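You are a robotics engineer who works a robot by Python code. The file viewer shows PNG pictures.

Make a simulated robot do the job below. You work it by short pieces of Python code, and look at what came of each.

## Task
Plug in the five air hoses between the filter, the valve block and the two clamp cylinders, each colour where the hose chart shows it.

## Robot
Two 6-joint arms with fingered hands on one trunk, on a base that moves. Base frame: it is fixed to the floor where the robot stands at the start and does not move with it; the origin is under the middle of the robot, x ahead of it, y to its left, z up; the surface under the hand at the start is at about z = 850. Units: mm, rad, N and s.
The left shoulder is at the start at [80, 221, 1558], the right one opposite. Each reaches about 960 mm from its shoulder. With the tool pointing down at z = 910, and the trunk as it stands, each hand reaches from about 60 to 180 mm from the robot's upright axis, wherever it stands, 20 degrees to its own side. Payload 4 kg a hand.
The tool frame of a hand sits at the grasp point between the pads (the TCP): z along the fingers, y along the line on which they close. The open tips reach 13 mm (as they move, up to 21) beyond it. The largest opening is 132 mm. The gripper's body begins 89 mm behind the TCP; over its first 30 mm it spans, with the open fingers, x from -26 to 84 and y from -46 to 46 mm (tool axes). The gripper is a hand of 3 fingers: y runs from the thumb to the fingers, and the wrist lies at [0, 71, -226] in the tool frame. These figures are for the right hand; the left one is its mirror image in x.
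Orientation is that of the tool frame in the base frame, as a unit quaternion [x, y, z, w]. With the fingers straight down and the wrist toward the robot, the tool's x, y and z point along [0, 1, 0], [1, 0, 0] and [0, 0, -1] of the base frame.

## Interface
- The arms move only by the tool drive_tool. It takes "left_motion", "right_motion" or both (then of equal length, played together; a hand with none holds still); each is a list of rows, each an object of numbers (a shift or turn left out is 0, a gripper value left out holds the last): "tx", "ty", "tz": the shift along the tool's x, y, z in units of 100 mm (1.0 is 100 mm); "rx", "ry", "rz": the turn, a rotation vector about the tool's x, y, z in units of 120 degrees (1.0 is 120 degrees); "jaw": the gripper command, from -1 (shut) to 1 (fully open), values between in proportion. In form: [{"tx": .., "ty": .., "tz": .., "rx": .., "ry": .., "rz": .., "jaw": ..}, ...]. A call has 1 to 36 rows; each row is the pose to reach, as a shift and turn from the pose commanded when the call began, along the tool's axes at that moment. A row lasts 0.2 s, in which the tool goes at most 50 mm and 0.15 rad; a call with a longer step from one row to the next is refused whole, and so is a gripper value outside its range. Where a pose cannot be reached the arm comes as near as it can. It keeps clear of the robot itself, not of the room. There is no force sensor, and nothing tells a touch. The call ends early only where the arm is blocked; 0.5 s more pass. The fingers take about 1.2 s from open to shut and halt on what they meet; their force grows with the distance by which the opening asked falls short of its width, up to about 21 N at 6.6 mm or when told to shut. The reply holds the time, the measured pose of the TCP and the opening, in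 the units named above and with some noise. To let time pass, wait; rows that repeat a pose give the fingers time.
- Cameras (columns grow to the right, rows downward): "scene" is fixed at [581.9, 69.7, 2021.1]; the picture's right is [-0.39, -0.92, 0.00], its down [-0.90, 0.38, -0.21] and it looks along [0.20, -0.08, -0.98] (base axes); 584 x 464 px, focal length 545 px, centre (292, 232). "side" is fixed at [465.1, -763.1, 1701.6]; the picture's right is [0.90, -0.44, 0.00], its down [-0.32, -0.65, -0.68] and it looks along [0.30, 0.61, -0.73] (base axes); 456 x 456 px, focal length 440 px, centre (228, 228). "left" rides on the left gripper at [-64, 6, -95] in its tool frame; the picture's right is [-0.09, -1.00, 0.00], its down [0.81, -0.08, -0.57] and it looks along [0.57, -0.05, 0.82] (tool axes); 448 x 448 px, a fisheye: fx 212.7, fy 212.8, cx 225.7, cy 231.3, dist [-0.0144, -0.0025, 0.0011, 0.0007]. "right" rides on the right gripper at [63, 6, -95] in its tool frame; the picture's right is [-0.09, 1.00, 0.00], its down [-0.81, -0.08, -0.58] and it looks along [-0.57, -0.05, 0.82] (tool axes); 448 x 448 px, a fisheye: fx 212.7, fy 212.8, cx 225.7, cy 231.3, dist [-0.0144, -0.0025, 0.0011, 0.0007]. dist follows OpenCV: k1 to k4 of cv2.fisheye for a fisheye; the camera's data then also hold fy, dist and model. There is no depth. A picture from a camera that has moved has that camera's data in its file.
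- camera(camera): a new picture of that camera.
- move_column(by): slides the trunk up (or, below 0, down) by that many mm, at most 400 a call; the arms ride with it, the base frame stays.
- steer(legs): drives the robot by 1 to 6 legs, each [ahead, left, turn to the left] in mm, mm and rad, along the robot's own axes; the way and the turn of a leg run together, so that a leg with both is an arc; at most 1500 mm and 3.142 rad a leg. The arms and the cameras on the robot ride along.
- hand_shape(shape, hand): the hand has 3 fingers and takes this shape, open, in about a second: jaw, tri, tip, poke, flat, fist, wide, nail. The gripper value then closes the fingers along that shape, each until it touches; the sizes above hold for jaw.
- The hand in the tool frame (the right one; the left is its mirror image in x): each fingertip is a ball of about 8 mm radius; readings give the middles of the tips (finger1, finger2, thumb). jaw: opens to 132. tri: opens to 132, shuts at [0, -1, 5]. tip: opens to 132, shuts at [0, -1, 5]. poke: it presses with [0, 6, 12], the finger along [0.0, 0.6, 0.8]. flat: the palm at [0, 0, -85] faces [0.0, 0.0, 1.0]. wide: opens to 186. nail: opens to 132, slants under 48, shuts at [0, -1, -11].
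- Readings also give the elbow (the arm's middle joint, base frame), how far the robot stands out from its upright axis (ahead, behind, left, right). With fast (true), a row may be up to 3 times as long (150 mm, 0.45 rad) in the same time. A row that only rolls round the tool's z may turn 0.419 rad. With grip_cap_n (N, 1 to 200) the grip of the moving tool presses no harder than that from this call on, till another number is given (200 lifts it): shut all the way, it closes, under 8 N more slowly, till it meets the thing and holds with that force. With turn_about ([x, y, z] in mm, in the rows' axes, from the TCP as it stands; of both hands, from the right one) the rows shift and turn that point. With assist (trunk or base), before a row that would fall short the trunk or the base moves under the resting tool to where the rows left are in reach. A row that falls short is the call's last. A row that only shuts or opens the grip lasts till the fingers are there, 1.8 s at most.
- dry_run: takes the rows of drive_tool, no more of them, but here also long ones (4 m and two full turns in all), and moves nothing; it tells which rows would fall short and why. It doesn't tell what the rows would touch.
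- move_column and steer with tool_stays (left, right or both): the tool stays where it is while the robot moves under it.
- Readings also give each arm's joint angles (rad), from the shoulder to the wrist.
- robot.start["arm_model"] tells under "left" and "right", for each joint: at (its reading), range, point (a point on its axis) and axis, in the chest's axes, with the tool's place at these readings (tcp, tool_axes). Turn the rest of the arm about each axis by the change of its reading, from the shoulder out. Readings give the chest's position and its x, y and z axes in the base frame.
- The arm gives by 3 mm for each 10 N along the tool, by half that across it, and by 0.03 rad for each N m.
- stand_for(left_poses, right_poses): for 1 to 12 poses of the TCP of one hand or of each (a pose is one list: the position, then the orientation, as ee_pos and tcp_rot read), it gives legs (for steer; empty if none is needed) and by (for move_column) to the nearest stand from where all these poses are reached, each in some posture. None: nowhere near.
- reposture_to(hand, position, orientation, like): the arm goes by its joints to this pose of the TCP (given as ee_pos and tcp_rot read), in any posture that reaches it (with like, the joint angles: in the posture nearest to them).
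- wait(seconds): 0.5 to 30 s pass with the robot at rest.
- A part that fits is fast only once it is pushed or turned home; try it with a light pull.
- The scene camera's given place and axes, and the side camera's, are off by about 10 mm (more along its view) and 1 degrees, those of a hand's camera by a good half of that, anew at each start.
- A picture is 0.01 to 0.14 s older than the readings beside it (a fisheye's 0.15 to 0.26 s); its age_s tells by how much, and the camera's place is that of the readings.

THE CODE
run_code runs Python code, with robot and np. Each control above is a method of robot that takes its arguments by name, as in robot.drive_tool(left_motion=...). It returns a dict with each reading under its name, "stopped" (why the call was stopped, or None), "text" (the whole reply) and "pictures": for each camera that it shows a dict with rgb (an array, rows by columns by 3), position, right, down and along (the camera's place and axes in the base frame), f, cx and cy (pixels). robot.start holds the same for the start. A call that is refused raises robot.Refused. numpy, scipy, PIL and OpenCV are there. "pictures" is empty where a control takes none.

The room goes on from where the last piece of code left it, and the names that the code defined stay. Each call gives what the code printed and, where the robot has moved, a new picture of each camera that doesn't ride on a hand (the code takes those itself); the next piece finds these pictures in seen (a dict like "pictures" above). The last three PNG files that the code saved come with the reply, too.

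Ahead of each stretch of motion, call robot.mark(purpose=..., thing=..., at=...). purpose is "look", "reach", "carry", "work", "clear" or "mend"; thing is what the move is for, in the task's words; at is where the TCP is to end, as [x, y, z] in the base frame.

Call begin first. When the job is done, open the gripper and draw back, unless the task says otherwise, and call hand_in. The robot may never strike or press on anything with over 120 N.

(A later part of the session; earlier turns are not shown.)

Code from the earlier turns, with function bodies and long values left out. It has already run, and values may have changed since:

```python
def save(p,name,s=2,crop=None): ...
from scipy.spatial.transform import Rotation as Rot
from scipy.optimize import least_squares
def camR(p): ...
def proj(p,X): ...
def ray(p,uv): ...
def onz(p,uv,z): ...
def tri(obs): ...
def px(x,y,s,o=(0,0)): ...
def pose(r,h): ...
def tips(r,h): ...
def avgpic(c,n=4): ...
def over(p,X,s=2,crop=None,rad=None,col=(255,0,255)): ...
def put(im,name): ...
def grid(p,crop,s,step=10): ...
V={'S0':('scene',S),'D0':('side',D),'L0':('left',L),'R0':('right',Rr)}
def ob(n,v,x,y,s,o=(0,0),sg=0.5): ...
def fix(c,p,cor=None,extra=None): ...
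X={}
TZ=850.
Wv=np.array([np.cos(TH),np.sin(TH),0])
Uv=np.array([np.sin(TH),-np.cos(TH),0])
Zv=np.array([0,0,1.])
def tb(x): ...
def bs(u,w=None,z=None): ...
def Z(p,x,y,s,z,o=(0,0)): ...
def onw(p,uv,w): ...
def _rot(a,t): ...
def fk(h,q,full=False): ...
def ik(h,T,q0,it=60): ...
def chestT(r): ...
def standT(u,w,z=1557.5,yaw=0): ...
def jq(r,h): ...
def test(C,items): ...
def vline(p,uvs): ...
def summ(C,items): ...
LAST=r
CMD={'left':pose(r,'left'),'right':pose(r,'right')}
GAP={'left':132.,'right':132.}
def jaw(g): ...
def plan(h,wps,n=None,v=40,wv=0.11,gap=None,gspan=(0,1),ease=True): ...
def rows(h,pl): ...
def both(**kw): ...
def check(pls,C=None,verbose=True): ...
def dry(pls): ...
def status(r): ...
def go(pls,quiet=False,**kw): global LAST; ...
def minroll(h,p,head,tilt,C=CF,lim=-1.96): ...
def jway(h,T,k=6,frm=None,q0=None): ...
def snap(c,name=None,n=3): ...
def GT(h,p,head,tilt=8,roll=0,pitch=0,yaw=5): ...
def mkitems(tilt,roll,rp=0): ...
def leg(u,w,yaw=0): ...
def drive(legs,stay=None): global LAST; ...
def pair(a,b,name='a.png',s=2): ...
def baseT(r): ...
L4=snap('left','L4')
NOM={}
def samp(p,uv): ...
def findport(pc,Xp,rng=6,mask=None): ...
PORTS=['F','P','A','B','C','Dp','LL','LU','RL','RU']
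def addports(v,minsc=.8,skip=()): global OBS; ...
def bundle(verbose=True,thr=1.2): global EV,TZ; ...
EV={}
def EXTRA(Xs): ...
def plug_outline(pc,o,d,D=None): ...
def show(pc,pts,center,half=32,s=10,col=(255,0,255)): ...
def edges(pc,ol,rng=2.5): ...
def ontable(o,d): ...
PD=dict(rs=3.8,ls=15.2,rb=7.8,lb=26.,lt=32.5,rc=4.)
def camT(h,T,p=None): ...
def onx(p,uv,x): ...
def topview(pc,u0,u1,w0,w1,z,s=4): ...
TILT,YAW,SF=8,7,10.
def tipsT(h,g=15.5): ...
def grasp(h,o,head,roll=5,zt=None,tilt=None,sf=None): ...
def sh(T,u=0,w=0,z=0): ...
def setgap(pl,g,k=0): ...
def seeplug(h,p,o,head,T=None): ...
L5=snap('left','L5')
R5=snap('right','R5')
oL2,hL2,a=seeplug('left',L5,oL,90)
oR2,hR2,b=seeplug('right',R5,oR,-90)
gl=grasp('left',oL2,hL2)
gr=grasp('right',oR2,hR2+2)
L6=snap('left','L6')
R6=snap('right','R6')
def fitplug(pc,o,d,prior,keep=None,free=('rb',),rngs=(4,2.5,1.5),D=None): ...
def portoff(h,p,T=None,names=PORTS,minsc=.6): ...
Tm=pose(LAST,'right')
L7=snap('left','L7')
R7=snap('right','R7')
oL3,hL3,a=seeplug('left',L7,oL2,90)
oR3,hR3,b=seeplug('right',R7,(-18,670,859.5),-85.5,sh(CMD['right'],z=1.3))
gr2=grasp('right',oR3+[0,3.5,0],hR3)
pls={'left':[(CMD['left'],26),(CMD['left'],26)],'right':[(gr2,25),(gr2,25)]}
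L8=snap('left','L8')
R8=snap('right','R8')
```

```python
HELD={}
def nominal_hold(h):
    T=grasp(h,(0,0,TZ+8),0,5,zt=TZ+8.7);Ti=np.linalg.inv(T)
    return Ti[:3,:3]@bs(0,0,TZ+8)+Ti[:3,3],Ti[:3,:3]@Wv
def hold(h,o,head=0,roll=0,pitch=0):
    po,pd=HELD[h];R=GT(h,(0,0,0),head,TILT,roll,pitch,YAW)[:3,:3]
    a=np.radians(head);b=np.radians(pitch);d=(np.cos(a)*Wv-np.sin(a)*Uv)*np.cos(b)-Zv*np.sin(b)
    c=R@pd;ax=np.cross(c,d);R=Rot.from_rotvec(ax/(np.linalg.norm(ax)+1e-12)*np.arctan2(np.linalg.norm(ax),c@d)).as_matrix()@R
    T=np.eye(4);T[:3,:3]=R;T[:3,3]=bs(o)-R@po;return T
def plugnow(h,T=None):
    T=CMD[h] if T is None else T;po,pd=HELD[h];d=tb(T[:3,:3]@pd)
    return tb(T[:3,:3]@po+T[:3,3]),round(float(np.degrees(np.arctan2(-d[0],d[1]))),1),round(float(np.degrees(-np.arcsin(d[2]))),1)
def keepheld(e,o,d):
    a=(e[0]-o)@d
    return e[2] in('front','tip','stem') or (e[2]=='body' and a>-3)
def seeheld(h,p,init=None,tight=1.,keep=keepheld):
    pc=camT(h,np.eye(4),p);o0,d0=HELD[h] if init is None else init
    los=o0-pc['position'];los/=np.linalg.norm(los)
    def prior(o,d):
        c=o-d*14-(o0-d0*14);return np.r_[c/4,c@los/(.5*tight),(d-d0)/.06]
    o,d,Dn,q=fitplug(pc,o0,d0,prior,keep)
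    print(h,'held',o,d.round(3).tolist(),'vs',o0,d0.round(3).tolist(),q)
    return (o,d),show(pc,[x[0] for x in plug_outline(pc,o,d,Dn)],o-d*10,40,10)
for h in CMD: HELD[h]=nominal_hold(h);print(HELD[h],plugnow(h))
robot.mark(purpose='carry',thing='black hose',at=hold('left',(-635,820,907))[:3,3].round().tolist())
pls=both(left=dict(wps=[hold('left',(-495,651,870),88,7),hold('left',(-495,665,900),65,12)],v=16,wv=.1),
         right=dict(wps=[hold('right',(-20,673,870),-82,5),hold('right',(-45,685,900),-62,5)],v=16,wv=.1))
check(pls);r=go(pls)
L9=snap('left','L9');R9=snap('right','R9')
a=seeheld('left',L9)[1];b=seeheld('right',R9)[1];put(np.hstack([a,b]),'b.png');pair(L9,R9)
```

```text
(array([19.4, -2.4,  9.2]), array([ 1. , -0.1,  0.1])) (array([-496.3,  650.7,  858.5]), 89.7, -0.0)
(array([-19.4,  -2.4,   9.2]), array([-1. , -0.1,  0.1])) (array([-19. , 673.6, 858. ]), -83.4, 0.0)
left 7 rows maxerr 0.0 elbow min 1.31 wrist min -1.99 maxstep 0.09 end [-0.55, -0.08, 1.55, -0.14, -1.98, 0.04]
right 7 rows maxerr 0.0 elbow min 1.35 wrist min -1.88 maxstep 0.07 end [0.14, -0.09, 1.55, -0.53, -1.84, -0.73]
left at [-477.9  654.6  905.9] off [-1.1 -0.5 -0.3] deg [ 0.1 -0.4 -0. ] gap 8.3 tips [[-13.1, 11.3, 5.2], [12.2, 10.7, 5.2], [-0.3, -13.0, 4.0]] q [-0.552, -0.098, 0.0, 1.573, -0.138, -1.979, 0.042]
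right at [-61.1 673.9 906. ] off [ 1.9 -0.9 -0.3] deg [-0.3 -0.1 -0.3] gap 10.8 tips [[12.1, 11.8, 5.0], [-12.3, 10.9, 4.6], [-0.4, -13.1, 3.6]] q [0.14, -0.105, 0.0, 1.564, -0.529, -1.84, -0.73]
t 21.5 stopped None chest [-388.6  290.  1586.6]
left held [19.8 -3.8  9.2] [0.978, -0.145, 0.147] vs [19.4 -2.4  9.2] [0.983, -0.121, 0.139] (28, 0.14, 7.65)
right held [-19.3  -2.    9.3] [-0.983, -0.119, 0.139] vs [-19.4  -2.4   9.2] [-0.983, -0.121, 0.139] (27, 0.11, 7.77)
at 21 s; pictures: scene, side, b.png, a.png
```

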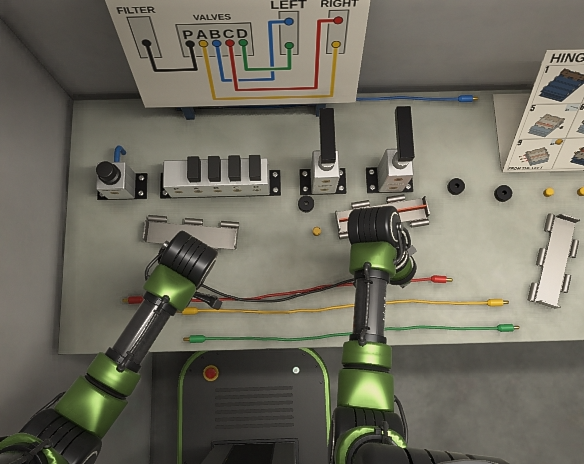

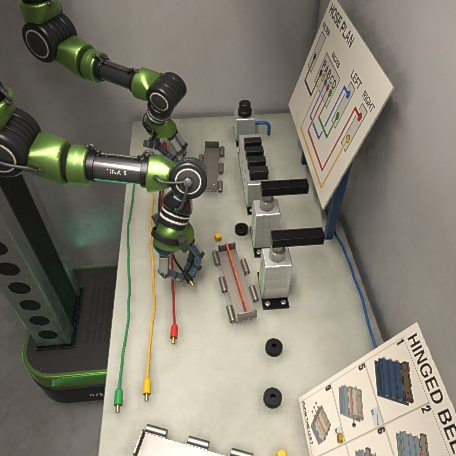

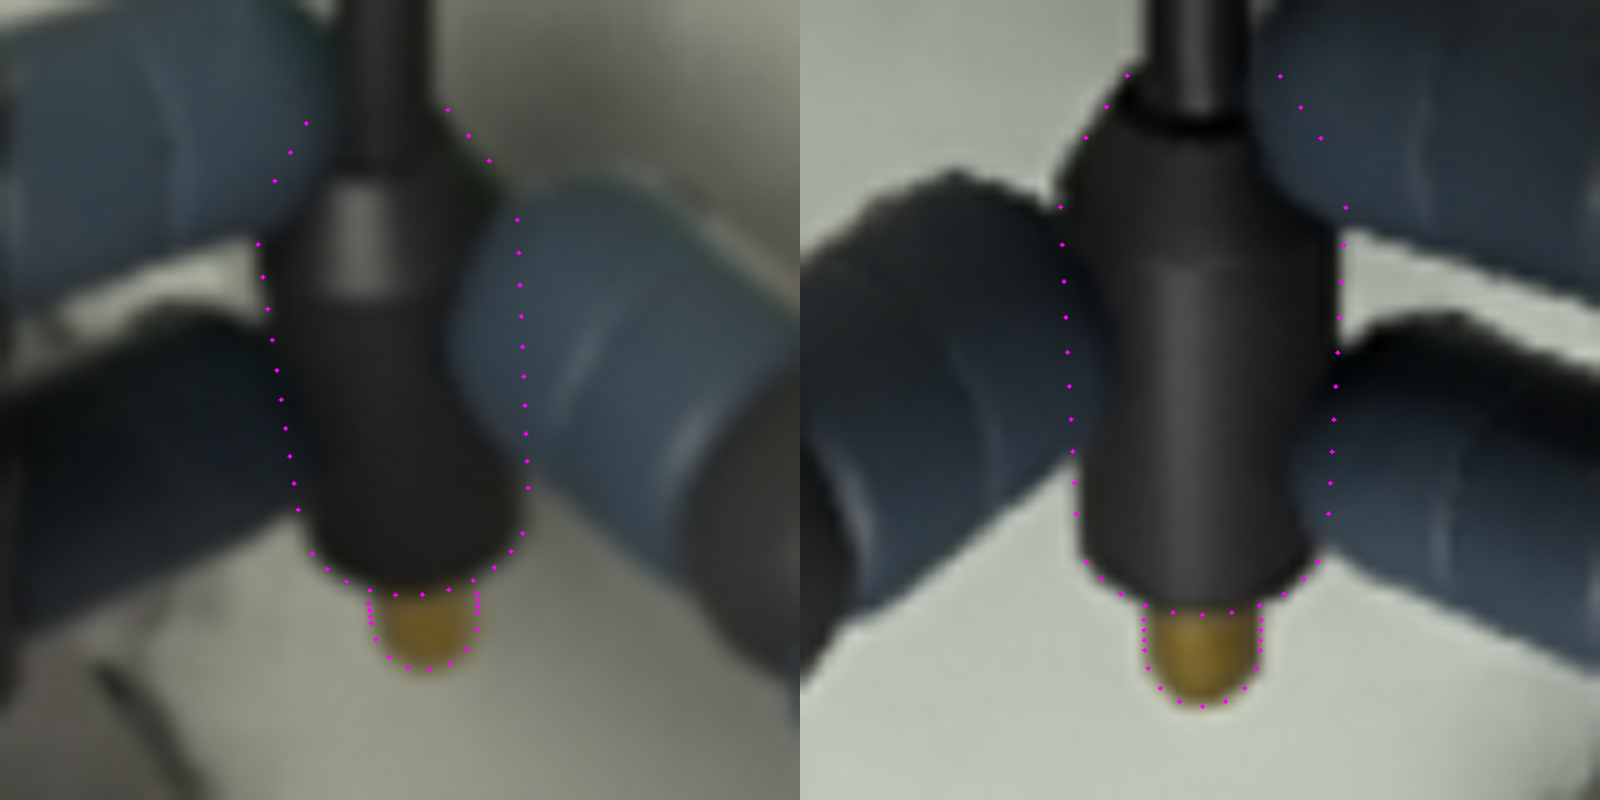

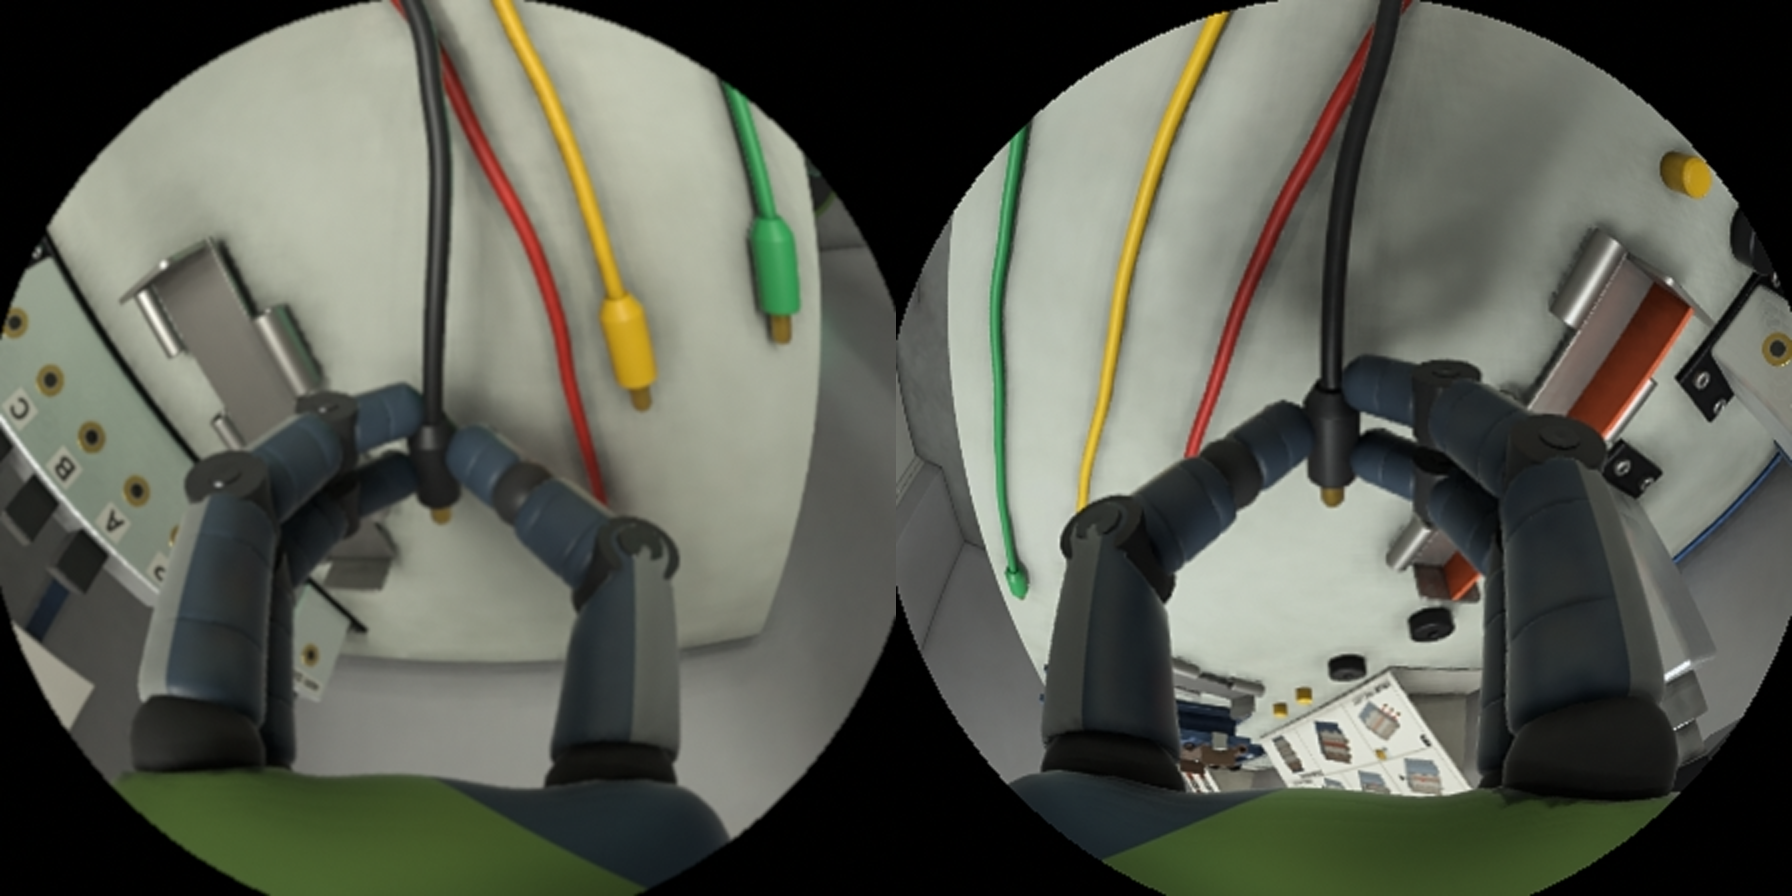

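```python
for h,p in(('left',L9),('right',R9)): HELD[h]=seeheld(h,p)[0]
def PT(n,back=0,du=0,dz=0): return tb(X[n])+[du,-back,dz]
LS=15.2
wl=[hold('left',(-540,715,935),32,8),hold('left',(-615,785,925),6,2),hold('left',PT('F',LS+15),0,0)]
wr=[hold('right',(-140,700,935),-52,5),hold('right',(-270,715,935),-46,5),hold('right',(-315,720,930),-42,5)]
pls=both(left=dict(wps=wl,v=30),right=dict(wps=wr,v=30))
check(pls);dry(pls)
print([round(float(np.linalg.norm(plugnow('left',a[0])[0]-plugnow('right',b[0])[0]))) for a,b in zip(pls['left'],pls['right'])])
r=go(pls)
L10=snap('left','L10');R10=snap('right','R10')
print(portoff('left',L10),portoff('right',R10))
a=seeheld('left',L10)[1];b=seeheld('right',R10)[1];put(np.hstack([a,b]),'b.png');pair(L10,R10)
```

```text
left held [19.8 -3.8  9.2] [0.978, -0.145, 0.147] vs [19.4 -2.4  9.2] [0.983, -0.121, 0.139] (28, 0.14, 7.65)
right held [-19.3  -2.    9.3] [-0.983, -0.119, 0.139] vs [-19.4  -2.4   9.2] [-0.983, -0.121, 0.139] (27, 0.11, 7.77)
left 13 rows maxerr 0.0 elbow min 1.41 wrist min -2.00 maxstep 0.15 end [-0.12, 0.04, 1.41, -0.73, -1.35, -1.42]
right 13 rows maxerr 20.5 elbow min 1.44 wrist min -2.01 maxstep 0.07 end [-0.58, 0.09, 1.44, -0.37, -2.01, -0.41]
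right hand would fall short: row 7, 8, 9, 10, 11, 12, 13 (row 7: joint 5 at its end (1 is at the shoulder); short by 8.0 mm and 0.0 rad; no clear posture reaches the last pose from here; it does with the base 0.0 mm ahead and 100.0 to the left; it does with the tool turned by [0.244, -0.052, 0.035] rad about the base axes; with assist the robot looks for a place from which the rows are in reach)
left fingertips at the last pose, as now bent (base frame): [[955.0, 295.0, 906.0], [975.0, 283.0, 910.0], [977.0, 310.0, 910.0]]
right fingertips at the last pose, as now bent (base frame): [[781.0, 61.0, 930.0], [793.0, 40.0, 934.0], [766.0, 38.0, 932.0]]
[443, 426, 411, 396, 381, 368, 357, 349, 345, 342, 339, 335, 334]
left at [-541.1  703.8  940.9] off [ 92.7 -88.1  27.7] deg [ 1.9 -7.2 27.4] gap 8.2 tips [[-13.1, 11.3, 5.2], [12.2, 10.7, 5.2], [-0.3, -13.0, 4.0]] q [-0.382, -0.112, 0.0, 1.677, -0.553, -1.838, -0.862]
right at [-196.9  691.8  940.1] off [131.2 -12.4   3.7] deg [ 0.1 -0.1 -8. ] gap 10.8 tips [[12.1, 11.8, 5.0], [-12.3, 10.9, 4.6], [-0.4, -13.1, 3.6]] q [-0.269, -0.086, 0.0, 1.644, -0.466, -2.016, -0.595]
t 23.4 stopped None chest [-389.1  290.1 1586.6]
{} {}
left held [19.9 -3.8  9.5] [0.975, -0.154, 0.163] vs [19.8 -3.8  9.2] [0.978, -0.145, 0.147] (27, 0.14, 7.66)
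right held [-19.4  -2.    9.5] [-0.981, -0.117, 0.153] vs [-19.3  -2.    9.3] [-0.983, -0.119, 0.139] (24, 0.18, 7.77)
at 23 s; pictures: scene, side, b.png, a.png
```

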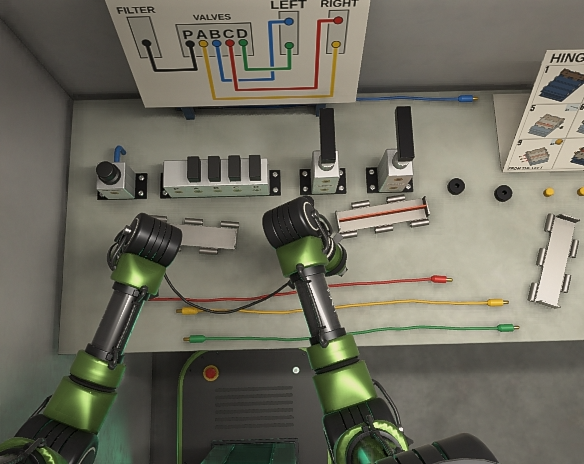

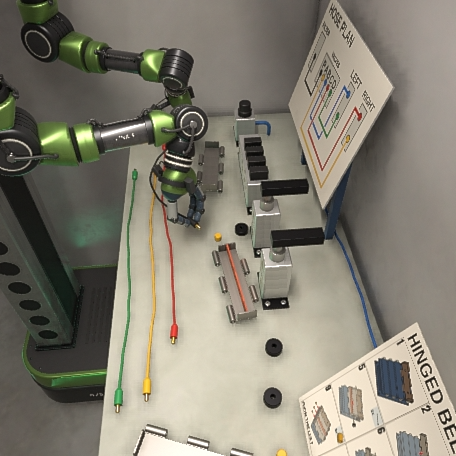

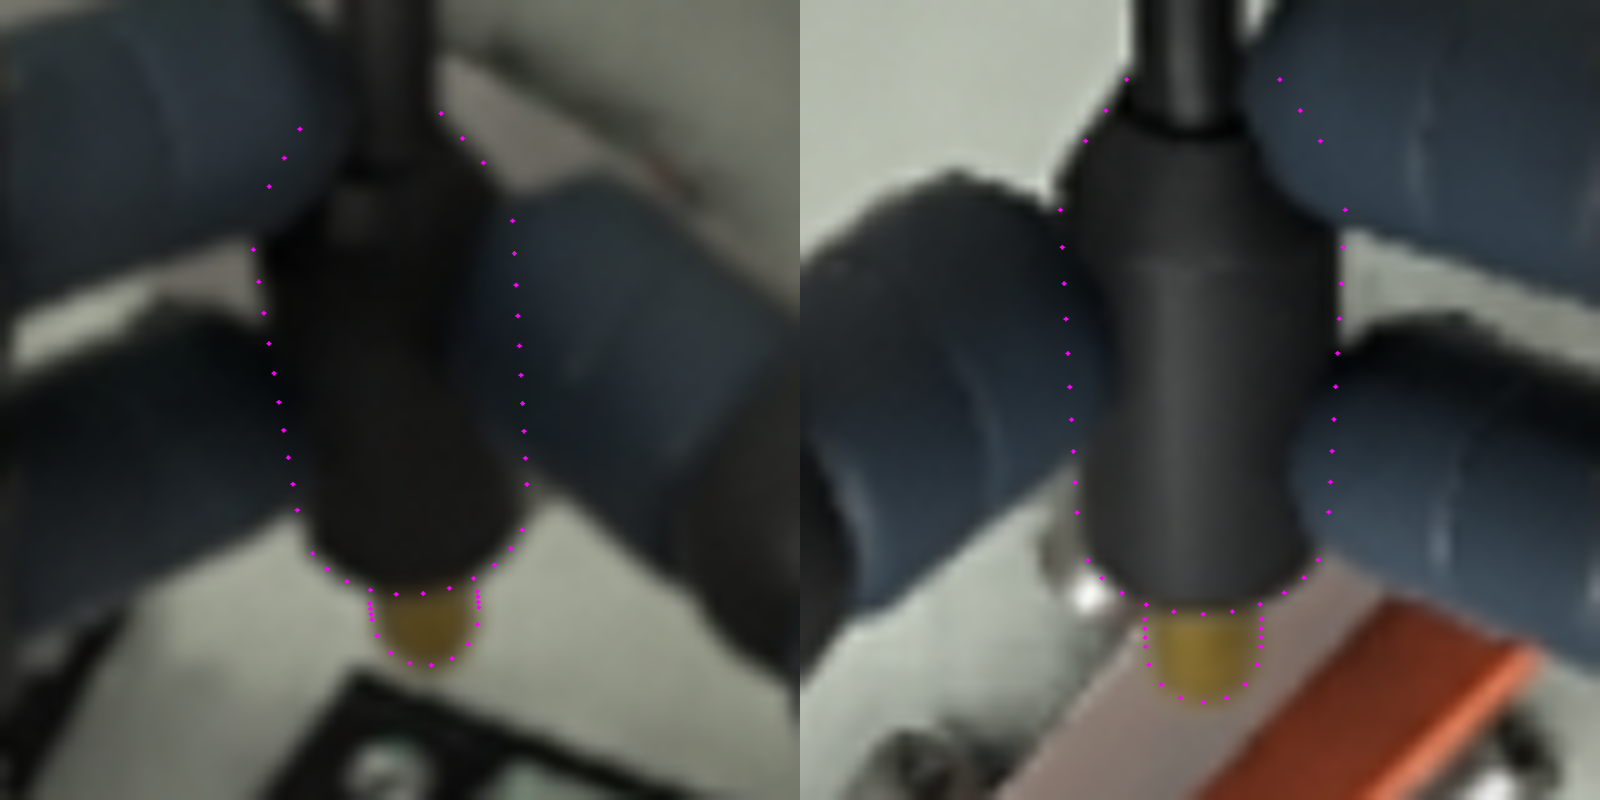

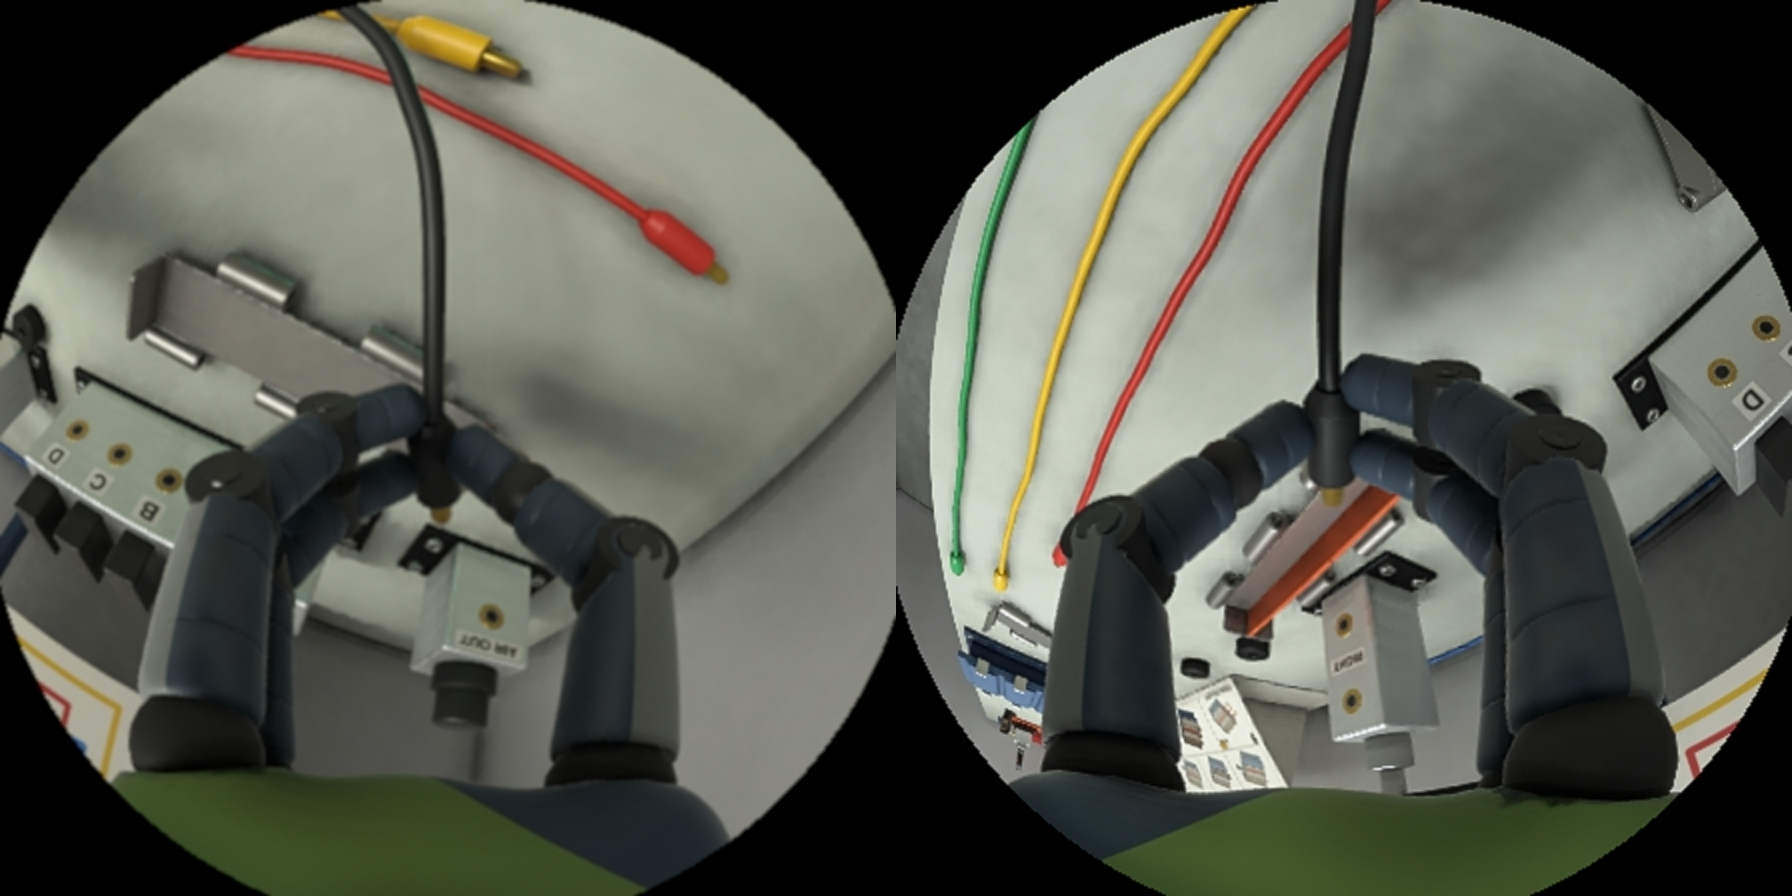

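```python
for h in CMD: CMD[h]=pls[h][6][0].copy()
status(LAST);print(LAST['text'][:300])
for v in['L5','R5','L6','R7','L9','R9','L10','R10']: addports(v)
sd=bundle()
for n in PORTS: print(n,tb(X[n]),sd.get(n))
for v in['L9','R9','L10','R10']: print(v,EV[v][:3],np.degrees(EV[v][3:]).round(2).tolist())
def viewpose(v):
    h=V[v][0];pc=fix(*V[v],extra=EV[v]);q=fix(h,NOM[h]);R=camR(pc)@camR(q).T;T=np.eye(4);T[:3,:3]=R;T[:3,3]=pc['position']-R@q['position'];return T
for h,v in(('left','L10'),('right','R10')): print(h,tb(viewpose(v)[:3,3]),tb(CMD[h][:3,3]))
```

```text
left at [-541.1  703.8  940.9] off [-1.5 -1.3  0. ] deg [ 0.  -0.2 -0.2] gap 8.2 tips [[-13.1, 11.3, 5.2], [12.2, 10.7, 5.2], [-0.3, -13.0, 4.0]] q [-0.382, -0.112, 0.0, 1.677, -0.553, -1.838, -0.862]
right at [-196.9  691.8  940.1] off [11.5 -0.7 -1.3] deg [ 0.  -0.1 -0.6] gap 10.8 tips [[12.1, 11.8, 5.0], [-12.3, 10.9, 4.6], [-0.4, -13.1, 3.6]] q [-0.269, -0.086, 0.0, 1.644, -0.466, -2.016, -0.595]
t 23.4 stopped None chest [-389.1  290.1 1586.6]
time: 23.4
left_ee_pos: [853.6, 244.0, 940.9]
left_tcp_rot: [0.995, -0.018, 0.082, 0.056]
left_finger_gap: 8.2
left_shape: jaw
left_fingertips: [[-13.1, 11.3, 5.2], [12.2, 10.7, 5.2], [-0.3, -13.0, 4.0]]
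left_joint angles: [-0.382, -0.112, 0.0, 1.677, -0.553, -1.838, -0.862]
left_elbow: [565.7, 432.
L5 [('P', 0.97, [-1.0, 1.4])]
R5 [('RL', 0.88, [0.2, -0.3])]
L6 [('P', 0.97, [-1.1, 0.6])]
R7 [('RL', 0.9, [1.4, 0.6])]
L9 [('F', 0.87, [-2.7, -1.0]), ('A', 0.97, [-2.2, -2.0]), ('B', 0.97, [-1.9, -2.5]), ('C', 0.97, [-1.5, -2.9])]
R9 []
L10 [('F', 0.95, [1.2, 1.8]), ('B', 0.95, [0.6, 1.4]), ('C', 0.95, [0.7, 1.2]), ('Dp', 0.91, [-0.1, 1.7])]
R10 [('Dp', 0.95, [1.6, -0.4]), ('RL', 0.89, [-1.0, 0.5]), ('RU', 0.95, [-0.9, 0.5])]
  resid LL R0 [ 1.4 -1.7]
  resid lefta Tleft [ 0.1 -1.5]
  resid righta Tright [ 0.6 -1.3]
  resid rightc Tright [-1.4  0.4]
scene [11.9  7.5 -5.3] [-0.24, 0.1, 0.03] sd [4.5 5.  2.2] [0.26, 0.22, 0.09]
side [ 1.6 -4.4 -0.3] [-0.77, 0.42, 0.17] sd [4.7 3.9 3.2] [0.2, 0.24, 0.2]
left [ 6.3 -0.2 -8. ] [-0.15, 0.47, -0.47] sd [0.6 0.6 1. ] [0.17, 0.2, 0.16]
right [4.1 6.6 1.6] [0.19, 0.22, 0.34] sd [0.5 0.5 0.9] [0.17, 0.17, 0.13]
TZ 851.31 +- 0.95 cost 43.0 211
F [-634.8  843.9  907.7] [1.6 1.  1.2]
P [-499.9  843.6  901.8] [1.1 0.7 1.1]
A [-458.1  843.5  901.8] [1.  0.6 1.1]
B [-416.2  843.4  901.8] [1.  0.6 1.1]
C [-374.5  843.3  901.8] [1.  0.7 1.1]
Dp [-332.7  843.2  901.8] [1.  0.8 1.1]
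LL [-186.3  843.2  891. ] [1.2 1.2 1. ]
LU [-185.8  843.5  948. ] None
RL [-37.2 842.6 891. ] [0.8 1.  1. ]
RU [-37.2 842.6 951.1] [0.8 1.  0.9]
L9 [0.9 1.6 0.4] [-0.11, 0.22, -0.3]
Traceback (most recent call last):
  File "code30", line 7, in <module>
    for v in['L9','R9','L10','R10']: print(v,EV[v][:3],np.degrees(EV[v][3:]).round(2).tolist())
                                             ~~^^^
KeyError: 'R9'
at 23 s; pictures: none, as the robot has not moved
```

```python
import re,ast,time
def truecmd(N=8,verbose=True):
    rs=np.random.default_rng(0);dat={h:[] for h in CMD}
    for k in range(N):
        ds={}
        for h in CMD:
            d=np.eye(4);d[:3,3]=rs.uniform(-1,1,3)*250;d[:3,:3]=Rot.from_rotvec(rs.uniform(-1,1,3)*1.2).as_matrix();ds[h]=d
        t=robot.dry_run(**{h+'_motion':rows(h,[(CMD[h]@ds[h],GAP[h])]) for h in CMD})['text']
        for h in CMD:
            m=re.search(h+r' fingertips at the last pose[^:]*: (\[\[.*?\]\])',t);dat[h].append((ds[h],np.array(ast.literal_eval(m.group(1)))))
    out={}
    for h in CMD:
        t0=np.array(LAST[h+'_fingertips'])
        def mk(x):
            T=CMD[h].copy();T[:3,3]+=x[:3];T[:3,:3]=Rot.from_rotvec(x[3:6]).as_matrix()@T[:3,:3];return T
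        def res(x):
            T=mk(x);tp=t0+x[6:].reshape(3,3)
            return np.r_[np.concatenate([(tp@(T@d)[:3,:3].T+(T@d)[:3,3]-y).ravel() for d,y in dat[h]]),x[6:]*.1]
        s=least_squares(res,np.zeros(15));out[h]=mk(s.x)
        if verbose: print(h,'cmd diff',tb(s.x[:3]).round(2).tolist(),np.degrees(s.x[3:6]).round(2).tolist(),'rms %.2f'%s.fun.std(),'tips',(t0+s.x[6:].reshape(3,3)).round(1).tolist())
    return out
t0=time.time();TC=truecmd();print(time.time()-t0)
def viewpose(v):
    h=V[v][0];pc=fix(*V[v],extra=EV[v]);q=fix(h,NOM[h]);R=camR(pc)@camR(q).T;T=np.eye(4);T[:3,:3]=R;T[:3,3]=pc['position']-R@q['position'];return T
for h,v in(('left','L10'),('right','R10')): print(h,tb(viewpose(v)[:3,3]),tb(TC[h][:3,3]),tb(pose(LAST,h)[:3,3]))
```

```text
left cmd diff [-0.79, -0.11, -0.16] [-0.18, 0.0, -0.06] rms 0.21 tips [[-11.9, 11.1, 5.2], [12.1, 11.1, 5.0], [0.1, -13.0, 2.9]]
right cmd diff [9.84, 0.08, -1.94] [-0.1, -0.35, -0.3] rms 0.23 tips [[12.1, 12.0, 5.1], [-12.1, 11.0, 5.0], [0.1, -13.0, 3.0]]
3.420804500579834
left [-540.1  704.6  940.2] [-540.3  705.1  940.7] [-541.1  703.8  940.9]
right [-198.4  692.1  939.6] [-198.6  692.6  939.5] [-196.9  691.8  940.1]
at 23 s; pictures: scene, side
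```

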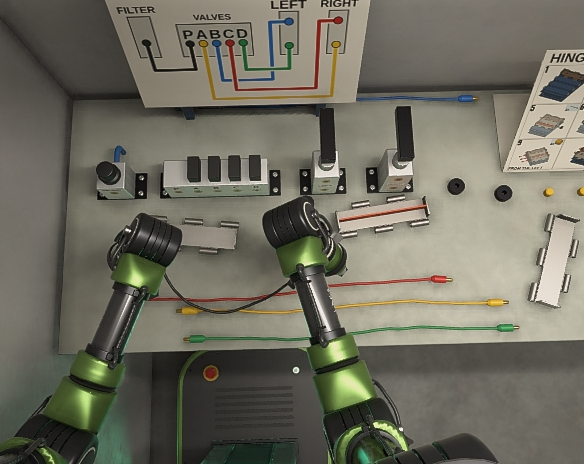

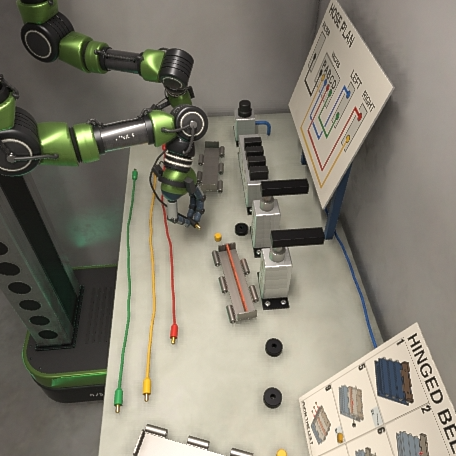

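```python
CMD.update(TC)
_go=go
def go(pls,force=False,**kw):
    ok=check(pls)
    t=robot.dry_run(**{h+'_motion':rows(h,pl) for h,pl in pls.items()})['text']
    if 'every row is in reach' not in t and not force: print(t);raise RuntimeError('not reachable')
    return _go(pls,**kw)
for h,p in(('left',L9),('right',R9)): HELD[h]=seeheld(h,p,nominal_hold(h))[0]
print(plugnow('left'),plugnow('right'))
wl=[hold('left',(-615,785,925),6,2),hold('left',PT('F',LS+15),0,0)]
wr=[hold('right',(-250,715,935),-43,14),hold('right',(-315,722,930),-38,18)]
pls=both(left=dict(wps=wl,v=30),right=dict(wps=wr,v=30))
r=go(pls)
L11=snap('left','L11');R11=snap('right','R11')
print(portoff('left',L11),portoff('right',R11))
a=seeheld('left',L11)[1];b=seeheld('right',R11)[1];put(np.hstack([a,b]),'b.png');pair(L11,R11)
```

```text
left held [19.7 -3.8  9.3] [0.978, -0.146, 0.151] vs [19.4 -2.4  9.2] [0.983, -0.121, 0.139] (28, 0.14, 7.65)
right held [-19.3  -1.9   9.3] [-0.983, -0.119, 0.143] vs [-19.4  -2.4   9.2] [-0.983, -0.121, 0.139] (27, 0.1, 7.76)
(array([-550.2,  723.8,  934.4]), 27.5, 0.1) (array([-183.6,  706.7,  933.1]), -49.7, 0.0)
left 7 rows maxerr 0.0 elbow min 1.42 wrist min -1.80 maxstep 0.13 end [-0.12, 0.03, 1.42, -0.73, -1.35, -1.42]
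right 7 rows maxerr 0.0 elbow min 1.62 wrist min -1.99 maxstep 0.05 end [-0.53, -0.06, 1.62, -0.33, -1.85, -0.45]
left at [-634.5  791.6  914.3] off [-0.5 -0.9  0.5] deg [ 0.1 -0.  -0. ] gap 7.1 tips [[-11.7, 11.0, 6.0], [11.6, 10.7, 5.6], [-0.7, -14.6, 4.5]] q [-0.12, 0.016, 0.0, 1.442, -0.733, -1.351, -1.417]
right at [-325.4  703.7  936.3] off [ 0.3 -0.6  0.3] deg [ 0.   0.1 -0.2] gap 10.6 tips [[12.1, 11.8, 5.0], [-12.3, 10.9, 4.6], [-0.4, -13.1, 3.6]] q [-0.539, -0.077, 0.0, 1.642, -0.326, -1.852, -0.449]
t 25.6 stopped None chest [-390.6  290.4 1586.3]
{'F': ([-1.68, -0.0, -0.5], 0.95), 'P': ([-2.56, -0.0, 1.66], 0.85), 'A': ([-4.29, 0.0, 1.91], 0.92), 'B': ([-5.45, -0.0, 2.37], 0.87), 'C': ([-7.0, 0.0, 2.89], 0.79)} {'P': ([0.51, 0.0, -1.2], 0.96), 'A': ([0.61, 0.0, -1.02], 0.97), 'LL': ([-0.03, 0.0, 0.9], 0.95), 'LU': ([-0.56, 0.0, 3.64], 0.95)}
left held [19.2 -3.9 10.3] [0.969, -0.164, 0.184] vs [19.7 -3.8  9.3] [0.978, -0.146, 0.151] (28, 0.16, 7.65)
right held [-19.3  -1.9   9.4] [-0.982, -0.121, 0.146] vs [-19.3  -1.9   9.3] [-0.983, -0.119, 0.143] (27, 0.08, 7.76)
at 26 s; pictures: scene, side, b.png, a.png
```

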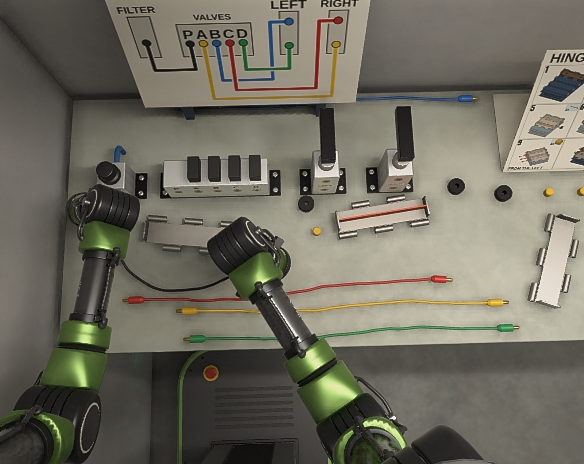

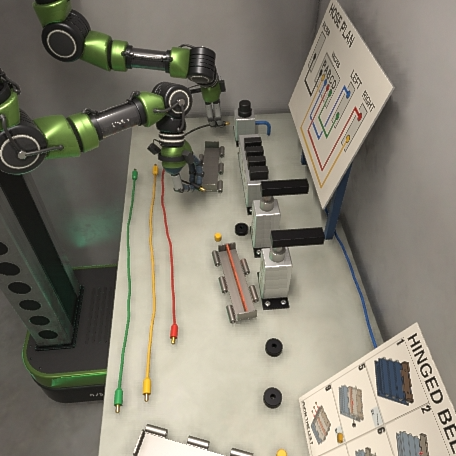

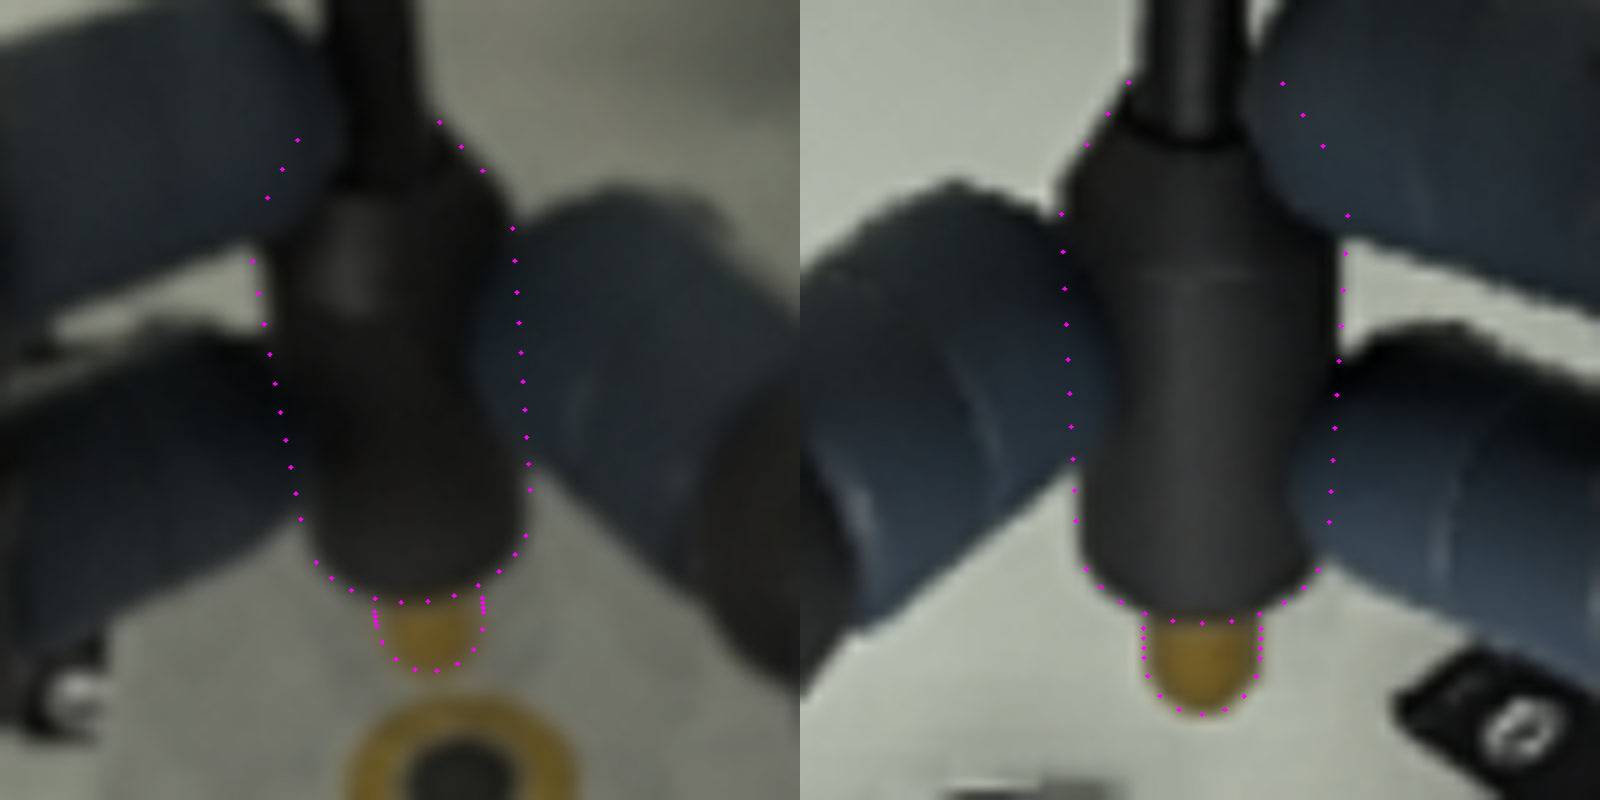

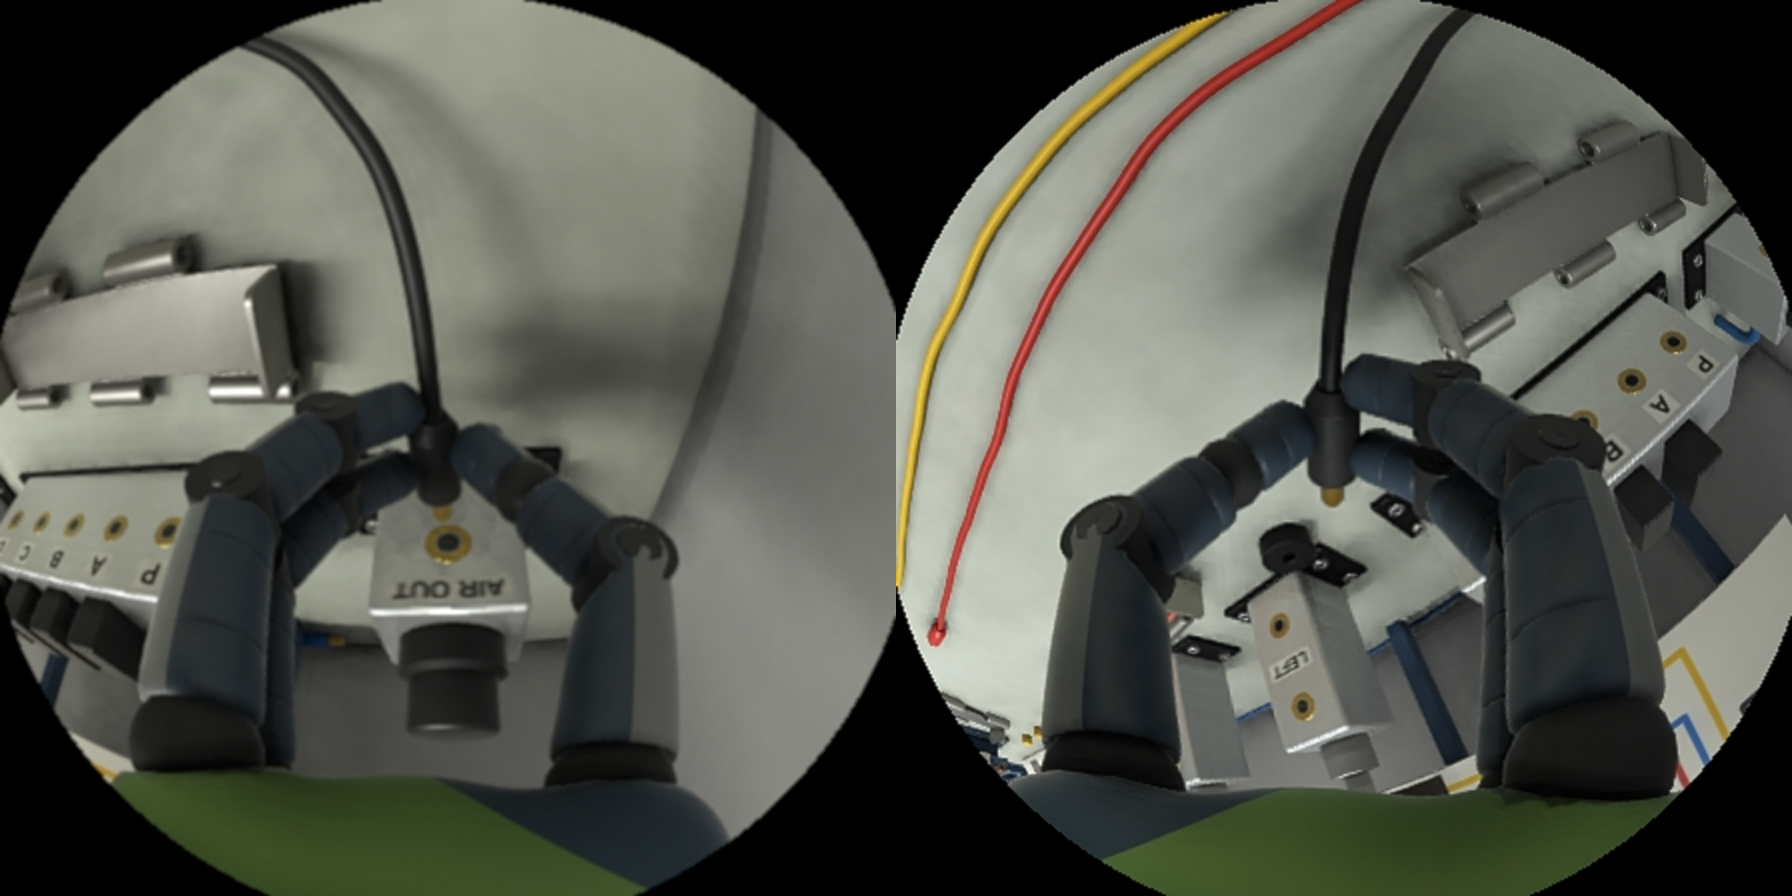

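```python
ps=[];Rs=[];Mx=np.diag([-1,1,1])
for v,(c,p) in V.items():
    if c in CMD and 'meas' in p:
        T=p['meas'];a=T[:3,:3].T@(p['position']-T[:3,3]);R=T[:3,:3].T@camR(p)
        if c=='left': a=Mx@a;R=Mx@R@Mx
        ps.append(a);Rs.append(R)
a=np.mean(ps,0);R=Rot.from_matrix(Rs).mean().as_matrix();print(a.round(2).tolist(),np.std(ps,0),len(ps),R.T.round(3).tolist())
for h in CMD:
    NOM[h]['position']=a if h=='right' else Mx@a
    NOM[h]['right'],NOM[h]['down'],NOM[h]['along']=(R if h=='right' else Mx@R@Mx).T
def recmd(v,T=None,wt=.75):
    """use the commanded pose (mostly) for this view instead of the noisy reading"""
    h,p=V[v];T=p['cmd'] if T is None else T;q=NOM[h]
    if 'raw' not in p: p['raw']=(p['position'].copy(),camR(p))
    p['position']=wt*(T[:3,:3]@q['position']+T[:3,3])+(1-wt)*p['raw'][0]
    p['right'],p['down'],p['along']=Rot.from_matrix([T[:3,:3]@camR(q),p['raw'][1]]).mean().as_matrix().T
recmd('L10',TC['left']);recmd('R10',TC['right']);recmd('L11');recmd('R11')
X['LU']=X['LL']+[0,0,60]
addports('L11',.78,skip=('P',));addports('R11')
sd=bundle()
for n in PORTS: print(n,tb(X[n]),sd.get(n))
for v in['L9','L10','R10','L11','R11']: print(v,EV[v][:3],np.degrees(EV[v][3:]).round(2).tolist())
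T=viewpose('L11');print(tb(T[:3,3]-CMD['left'][:3,3]),portoff('left',L11,T),portoff('left',L11))
```

```text
[63.74, 6.92, -94.37] [0.9 1.  0.7] 22 [[-0.093, 0.996, -0.0], [-0.814, -0.076, -0.575], [-0.573, -0.053, 0.818]]
L11 [('F', 0.95, [2.6, 0.4]), ('A', 0.93, [1.6, 2.0]), ('B', 0.87, [1.4, 2.1])]
R11 [('P', 0.96, [-0.4, -0.5]), ('A', 0.97, [-0.4, -0.4]), ('LL', 0.95, [0.4, 0.2]), ('LU', 0.96, [0.6, 0.1])]
  resid LL R0 [ 1.5 -1.6]
  resid lefta Tleft [ 0.3 -1.4]
  resid righta Tright [ 0.5 -1.3]
  resid rightc Tright [-1.6  0.7]
scene [11.9  8.4 -6.7] [-0.18, 0.12, 0.08] sd [4.2 5.  1.9] [0.25, 0.2, 0.09]
side [ 1.5 -4.8 -2.3] [-0.82, 0.45, 0.22] sd [4.7 3.9 3.1] [0.2, 0.24, 0.2]
left [ 6.  -0.2 -7.7] [-0.04, 0.52, -0.36] sd [0.6 0.6 0.9] [0.16, 0.18, 0.15]
right [3.4 6.8 1.9] [0.18, 0.2, 0.42] sd [0.5 0.5 0.8] [0.16, 0.16, 0.12]
TZ 850.82 +- 0.92 cost 46.5 228
F [-635.5  845.1  906.2] [1.2 0.7 1. ]
P [-499.9  844.5  901. ] [0.8 0.6 0.9]
A [-458.   844.5  901. ] [0.8 0.6 0.9]
B [-416.1  844.4  901. ] [0.8 0.6 0.9]
C [-374.2  844.3  900.9] [0.8 0.6 0.9]
Dp [-332.3  844.2  900.9] [0.8 0.7 0.9]
LL [-185.9  843.8  890.7] [0.8 0.9 0.9]
LU [-185.9  843.8  950.9] [0.8 0.9 0.8]
RL [-36.3 843.  890.6] [0.7 0.9 0.9]
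RU [-36.4 843.  950.9] [0.7 0.9 0.8]
L9 [0.9 1.7 0.4] [-0.09, 0.22, -0.38]
L10 [-0.3 -0.5  0.3] [0.11, -0.06, -0.03]
R10 [-0.1  0.2  0.6] [-0.01, -0.05, 0.02]
L11 [-0.7 -0.4 -0.3] [0.04, -0.07, 0.25]
R11 [ 0.3  0.  -0.1] [0.03, 0.05, 0.06]
[ 0.4 -0.2 -0.2] {'F': ([-0.02, 0.0, -0.13], 0.94), 'P': ([0.59, 0.0, 0.35], 0.86), 'A': ([-0.21, 0.0, 0.18], 0.93), 'B': ([-0.23, 0.0, 0.22], 0.88), 'C': ([-0.34, 0.0, 0.33], 0.8)} {'F': ([-0.72, -0.0, 0.15], 0.94), 'P': ([-1.07, 0.0, 1.45], 0.86), 'A': ([-2.4, -0.0, 1.55], 0.93), 'B': ([-3.14, -0.0, 1.85], 0.87), 'C': ([-4.18, -0.0, 2.24], 0.79)}
at 26 s; pictures: none, as the robot has not moved
```

```python
addports('L8');addports('R8');bundle(False)
def heldfromtable(h,v,T=None):
    T=viewpose(v) if T is None else T;pc=camT(h,T,V[v][1]);po,pd=nominal_hold(h);o0=T[:3,:3]@po+T[:3,3];d0=T[:3,:3]@pd
    o,d,Dn,q=fitplug(pc,o0,d0,lambda o,d:np.r_[(o[2]-TZ-8)/.1,d[2]/.02,(d-d0)/.06],keepheld)
    Ti=np.linalg.inv(T);r=(Ti[:3,:3]@o+Ti[:3,3],Ti[:3,:3]@d);print(h,'from table',r[0],r[1].round(3).tolist(),q,'hand',tb(T[:3,3]),'cmd',tb(V[v][1]['cmd'][:3,3]));return r
HT={h:heldfromtable(h,v) for h,v in(('left','L8'),('right','R8'))}
HELD['left']=seeheld('left',L11,HT['left'])[0];HELD['right']=seeheld('right',R11,HT['right'])[0]
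def aim(h,p,n,Tv=None):
    """where the port is, in the frame in which the hand stands at CMD"""
    T=CMD[h] if Tv is None else Tv;pc=camT(h,T,p);q,sc,_=findport(pc,X[n],7);Xp=onw(pc,q,X[n]@Wv)
    Xp=CMD[h][:3,3]+(Xp-T[:3,3])
    o,hd,pt=plugnow(h);print(n,'score %.2f'%sc,'port',tb(Xp),'map',tb(X[n]),'plug',o,hd,pt,'tip',tb(CMD[h][:3,:3]@(HELD[h][0]+HELD[h][1]*LS)+CMD[h][:3,3]))
    return tb(Xp)
tg=aim('left',L11,'F',viewpose('L11'))
```

```text
L8 [('P', 0.97, [-0.7, 0.3])]
R8 [('RL', 0.9, [0.2, 0.7])]
left from table [20.3 -3.9  9.6] [0.979, -0.155, 0.134] (27, 0.14, 7.67) hand [-475.5  650.4  865.7] cmd [-475.6  650.1  864.8]
right from table [-19.8  -2.    9.4] [-0.983, -0.12, 0.138] (27, 0.06, 7.71) hand [-38.8 672.3 865.3] cmd [-39.4 670.7 864.3]
left held [19.8 -3.8 10.9] [0.97, -0.163, 0.182] vs [20.3 -3.9  9.6] [0.979, -0.155, 0.134] (28, 0.15, 7.66)
right held [-19.4  -1.8   9.8] [-0.982, -0.123, 0.145] vs [-19.8  -2.    9.4] [-0.983, -0.12, 0.138] (27, 0.09, 7.76)
F score 0.94 port [-635.9  845.3  906.2] map [-635.4  845.1  906.2] plug [-634.8  814.1  906.1] 1.1 1.8 tip [-635.   829.3  905.6]
at 26 s; pictures: none, as the robot has not moved
```

```python
def push(h,tg,over=2.,roll=0,pre=3.,other=None):
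    a=hold(h,tg+[0,-LS-pre,0],0,roll);pl=plan(h,[a],v=7,wv=.04,ease=False)
    for d in np.linspace(-LS-pre,over,7)[1:]: pl.append((hold(h,tg+[0,d,0],0,roll),GAP[h]))
    return pl
robot.mark(purpose='work',thing='black hose',at=hold('left',tg)[:3,3].round().tolist())
r=go({'left':push('left',tg)})
L12=snap('left','L12')
hh,a=seeheld('left',L12);print(portoff('left',L12))
put(np.hstack([grid(L11,(160,180,290,310),6),grid(L12,(160,180,290,310),6)]),'a.png');put(a,'b.png')
```

```text
left 8 rows maxerr 0.0 elbow min 1.33 wrist min -1.33 maxstep 0.02 end [-0.11, 0.1, 1.33, -0.74, -1.29, -1.4]
left at [-637.4  818.1  911.8] off [-1.9 -7.4 -1.4] deg [-0.7 -0.1 -0.1] gap 7.9 tips [[-12.6, 12.3, 6.1], [11.6, 10.7, 5.6], [0.1, -12.1, 3.2]] q [-0.105, 0.082, 0.0, 1.356, -0.738, -1.302, -1.417]
right at [-326.3  703.   936.3] off [-0.6 -1.3  0.3] deg [ 0.   0.1 -0.2] gap 10.6 tips [[12.1, 11.8, 5.0], [-12.3, 10.9, 4.6], [-0.4, -13.1, 3.6]] q [-0.538, -0.075, 0.0, 1.639, -0.326, -1.852, -0.45]
t 27.9 stopped None chest [-390.1  288.7 1586.7]
left held [19.5 -3.1 10.9] [0.974, -0.168, 0.152] vs [19.8 -3.8 10.9] [0.97, -0.163, 0.182] (16, 0.13, 7.71)
{}
at 28 s; pictures: scene, side, a.png, b.png
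```

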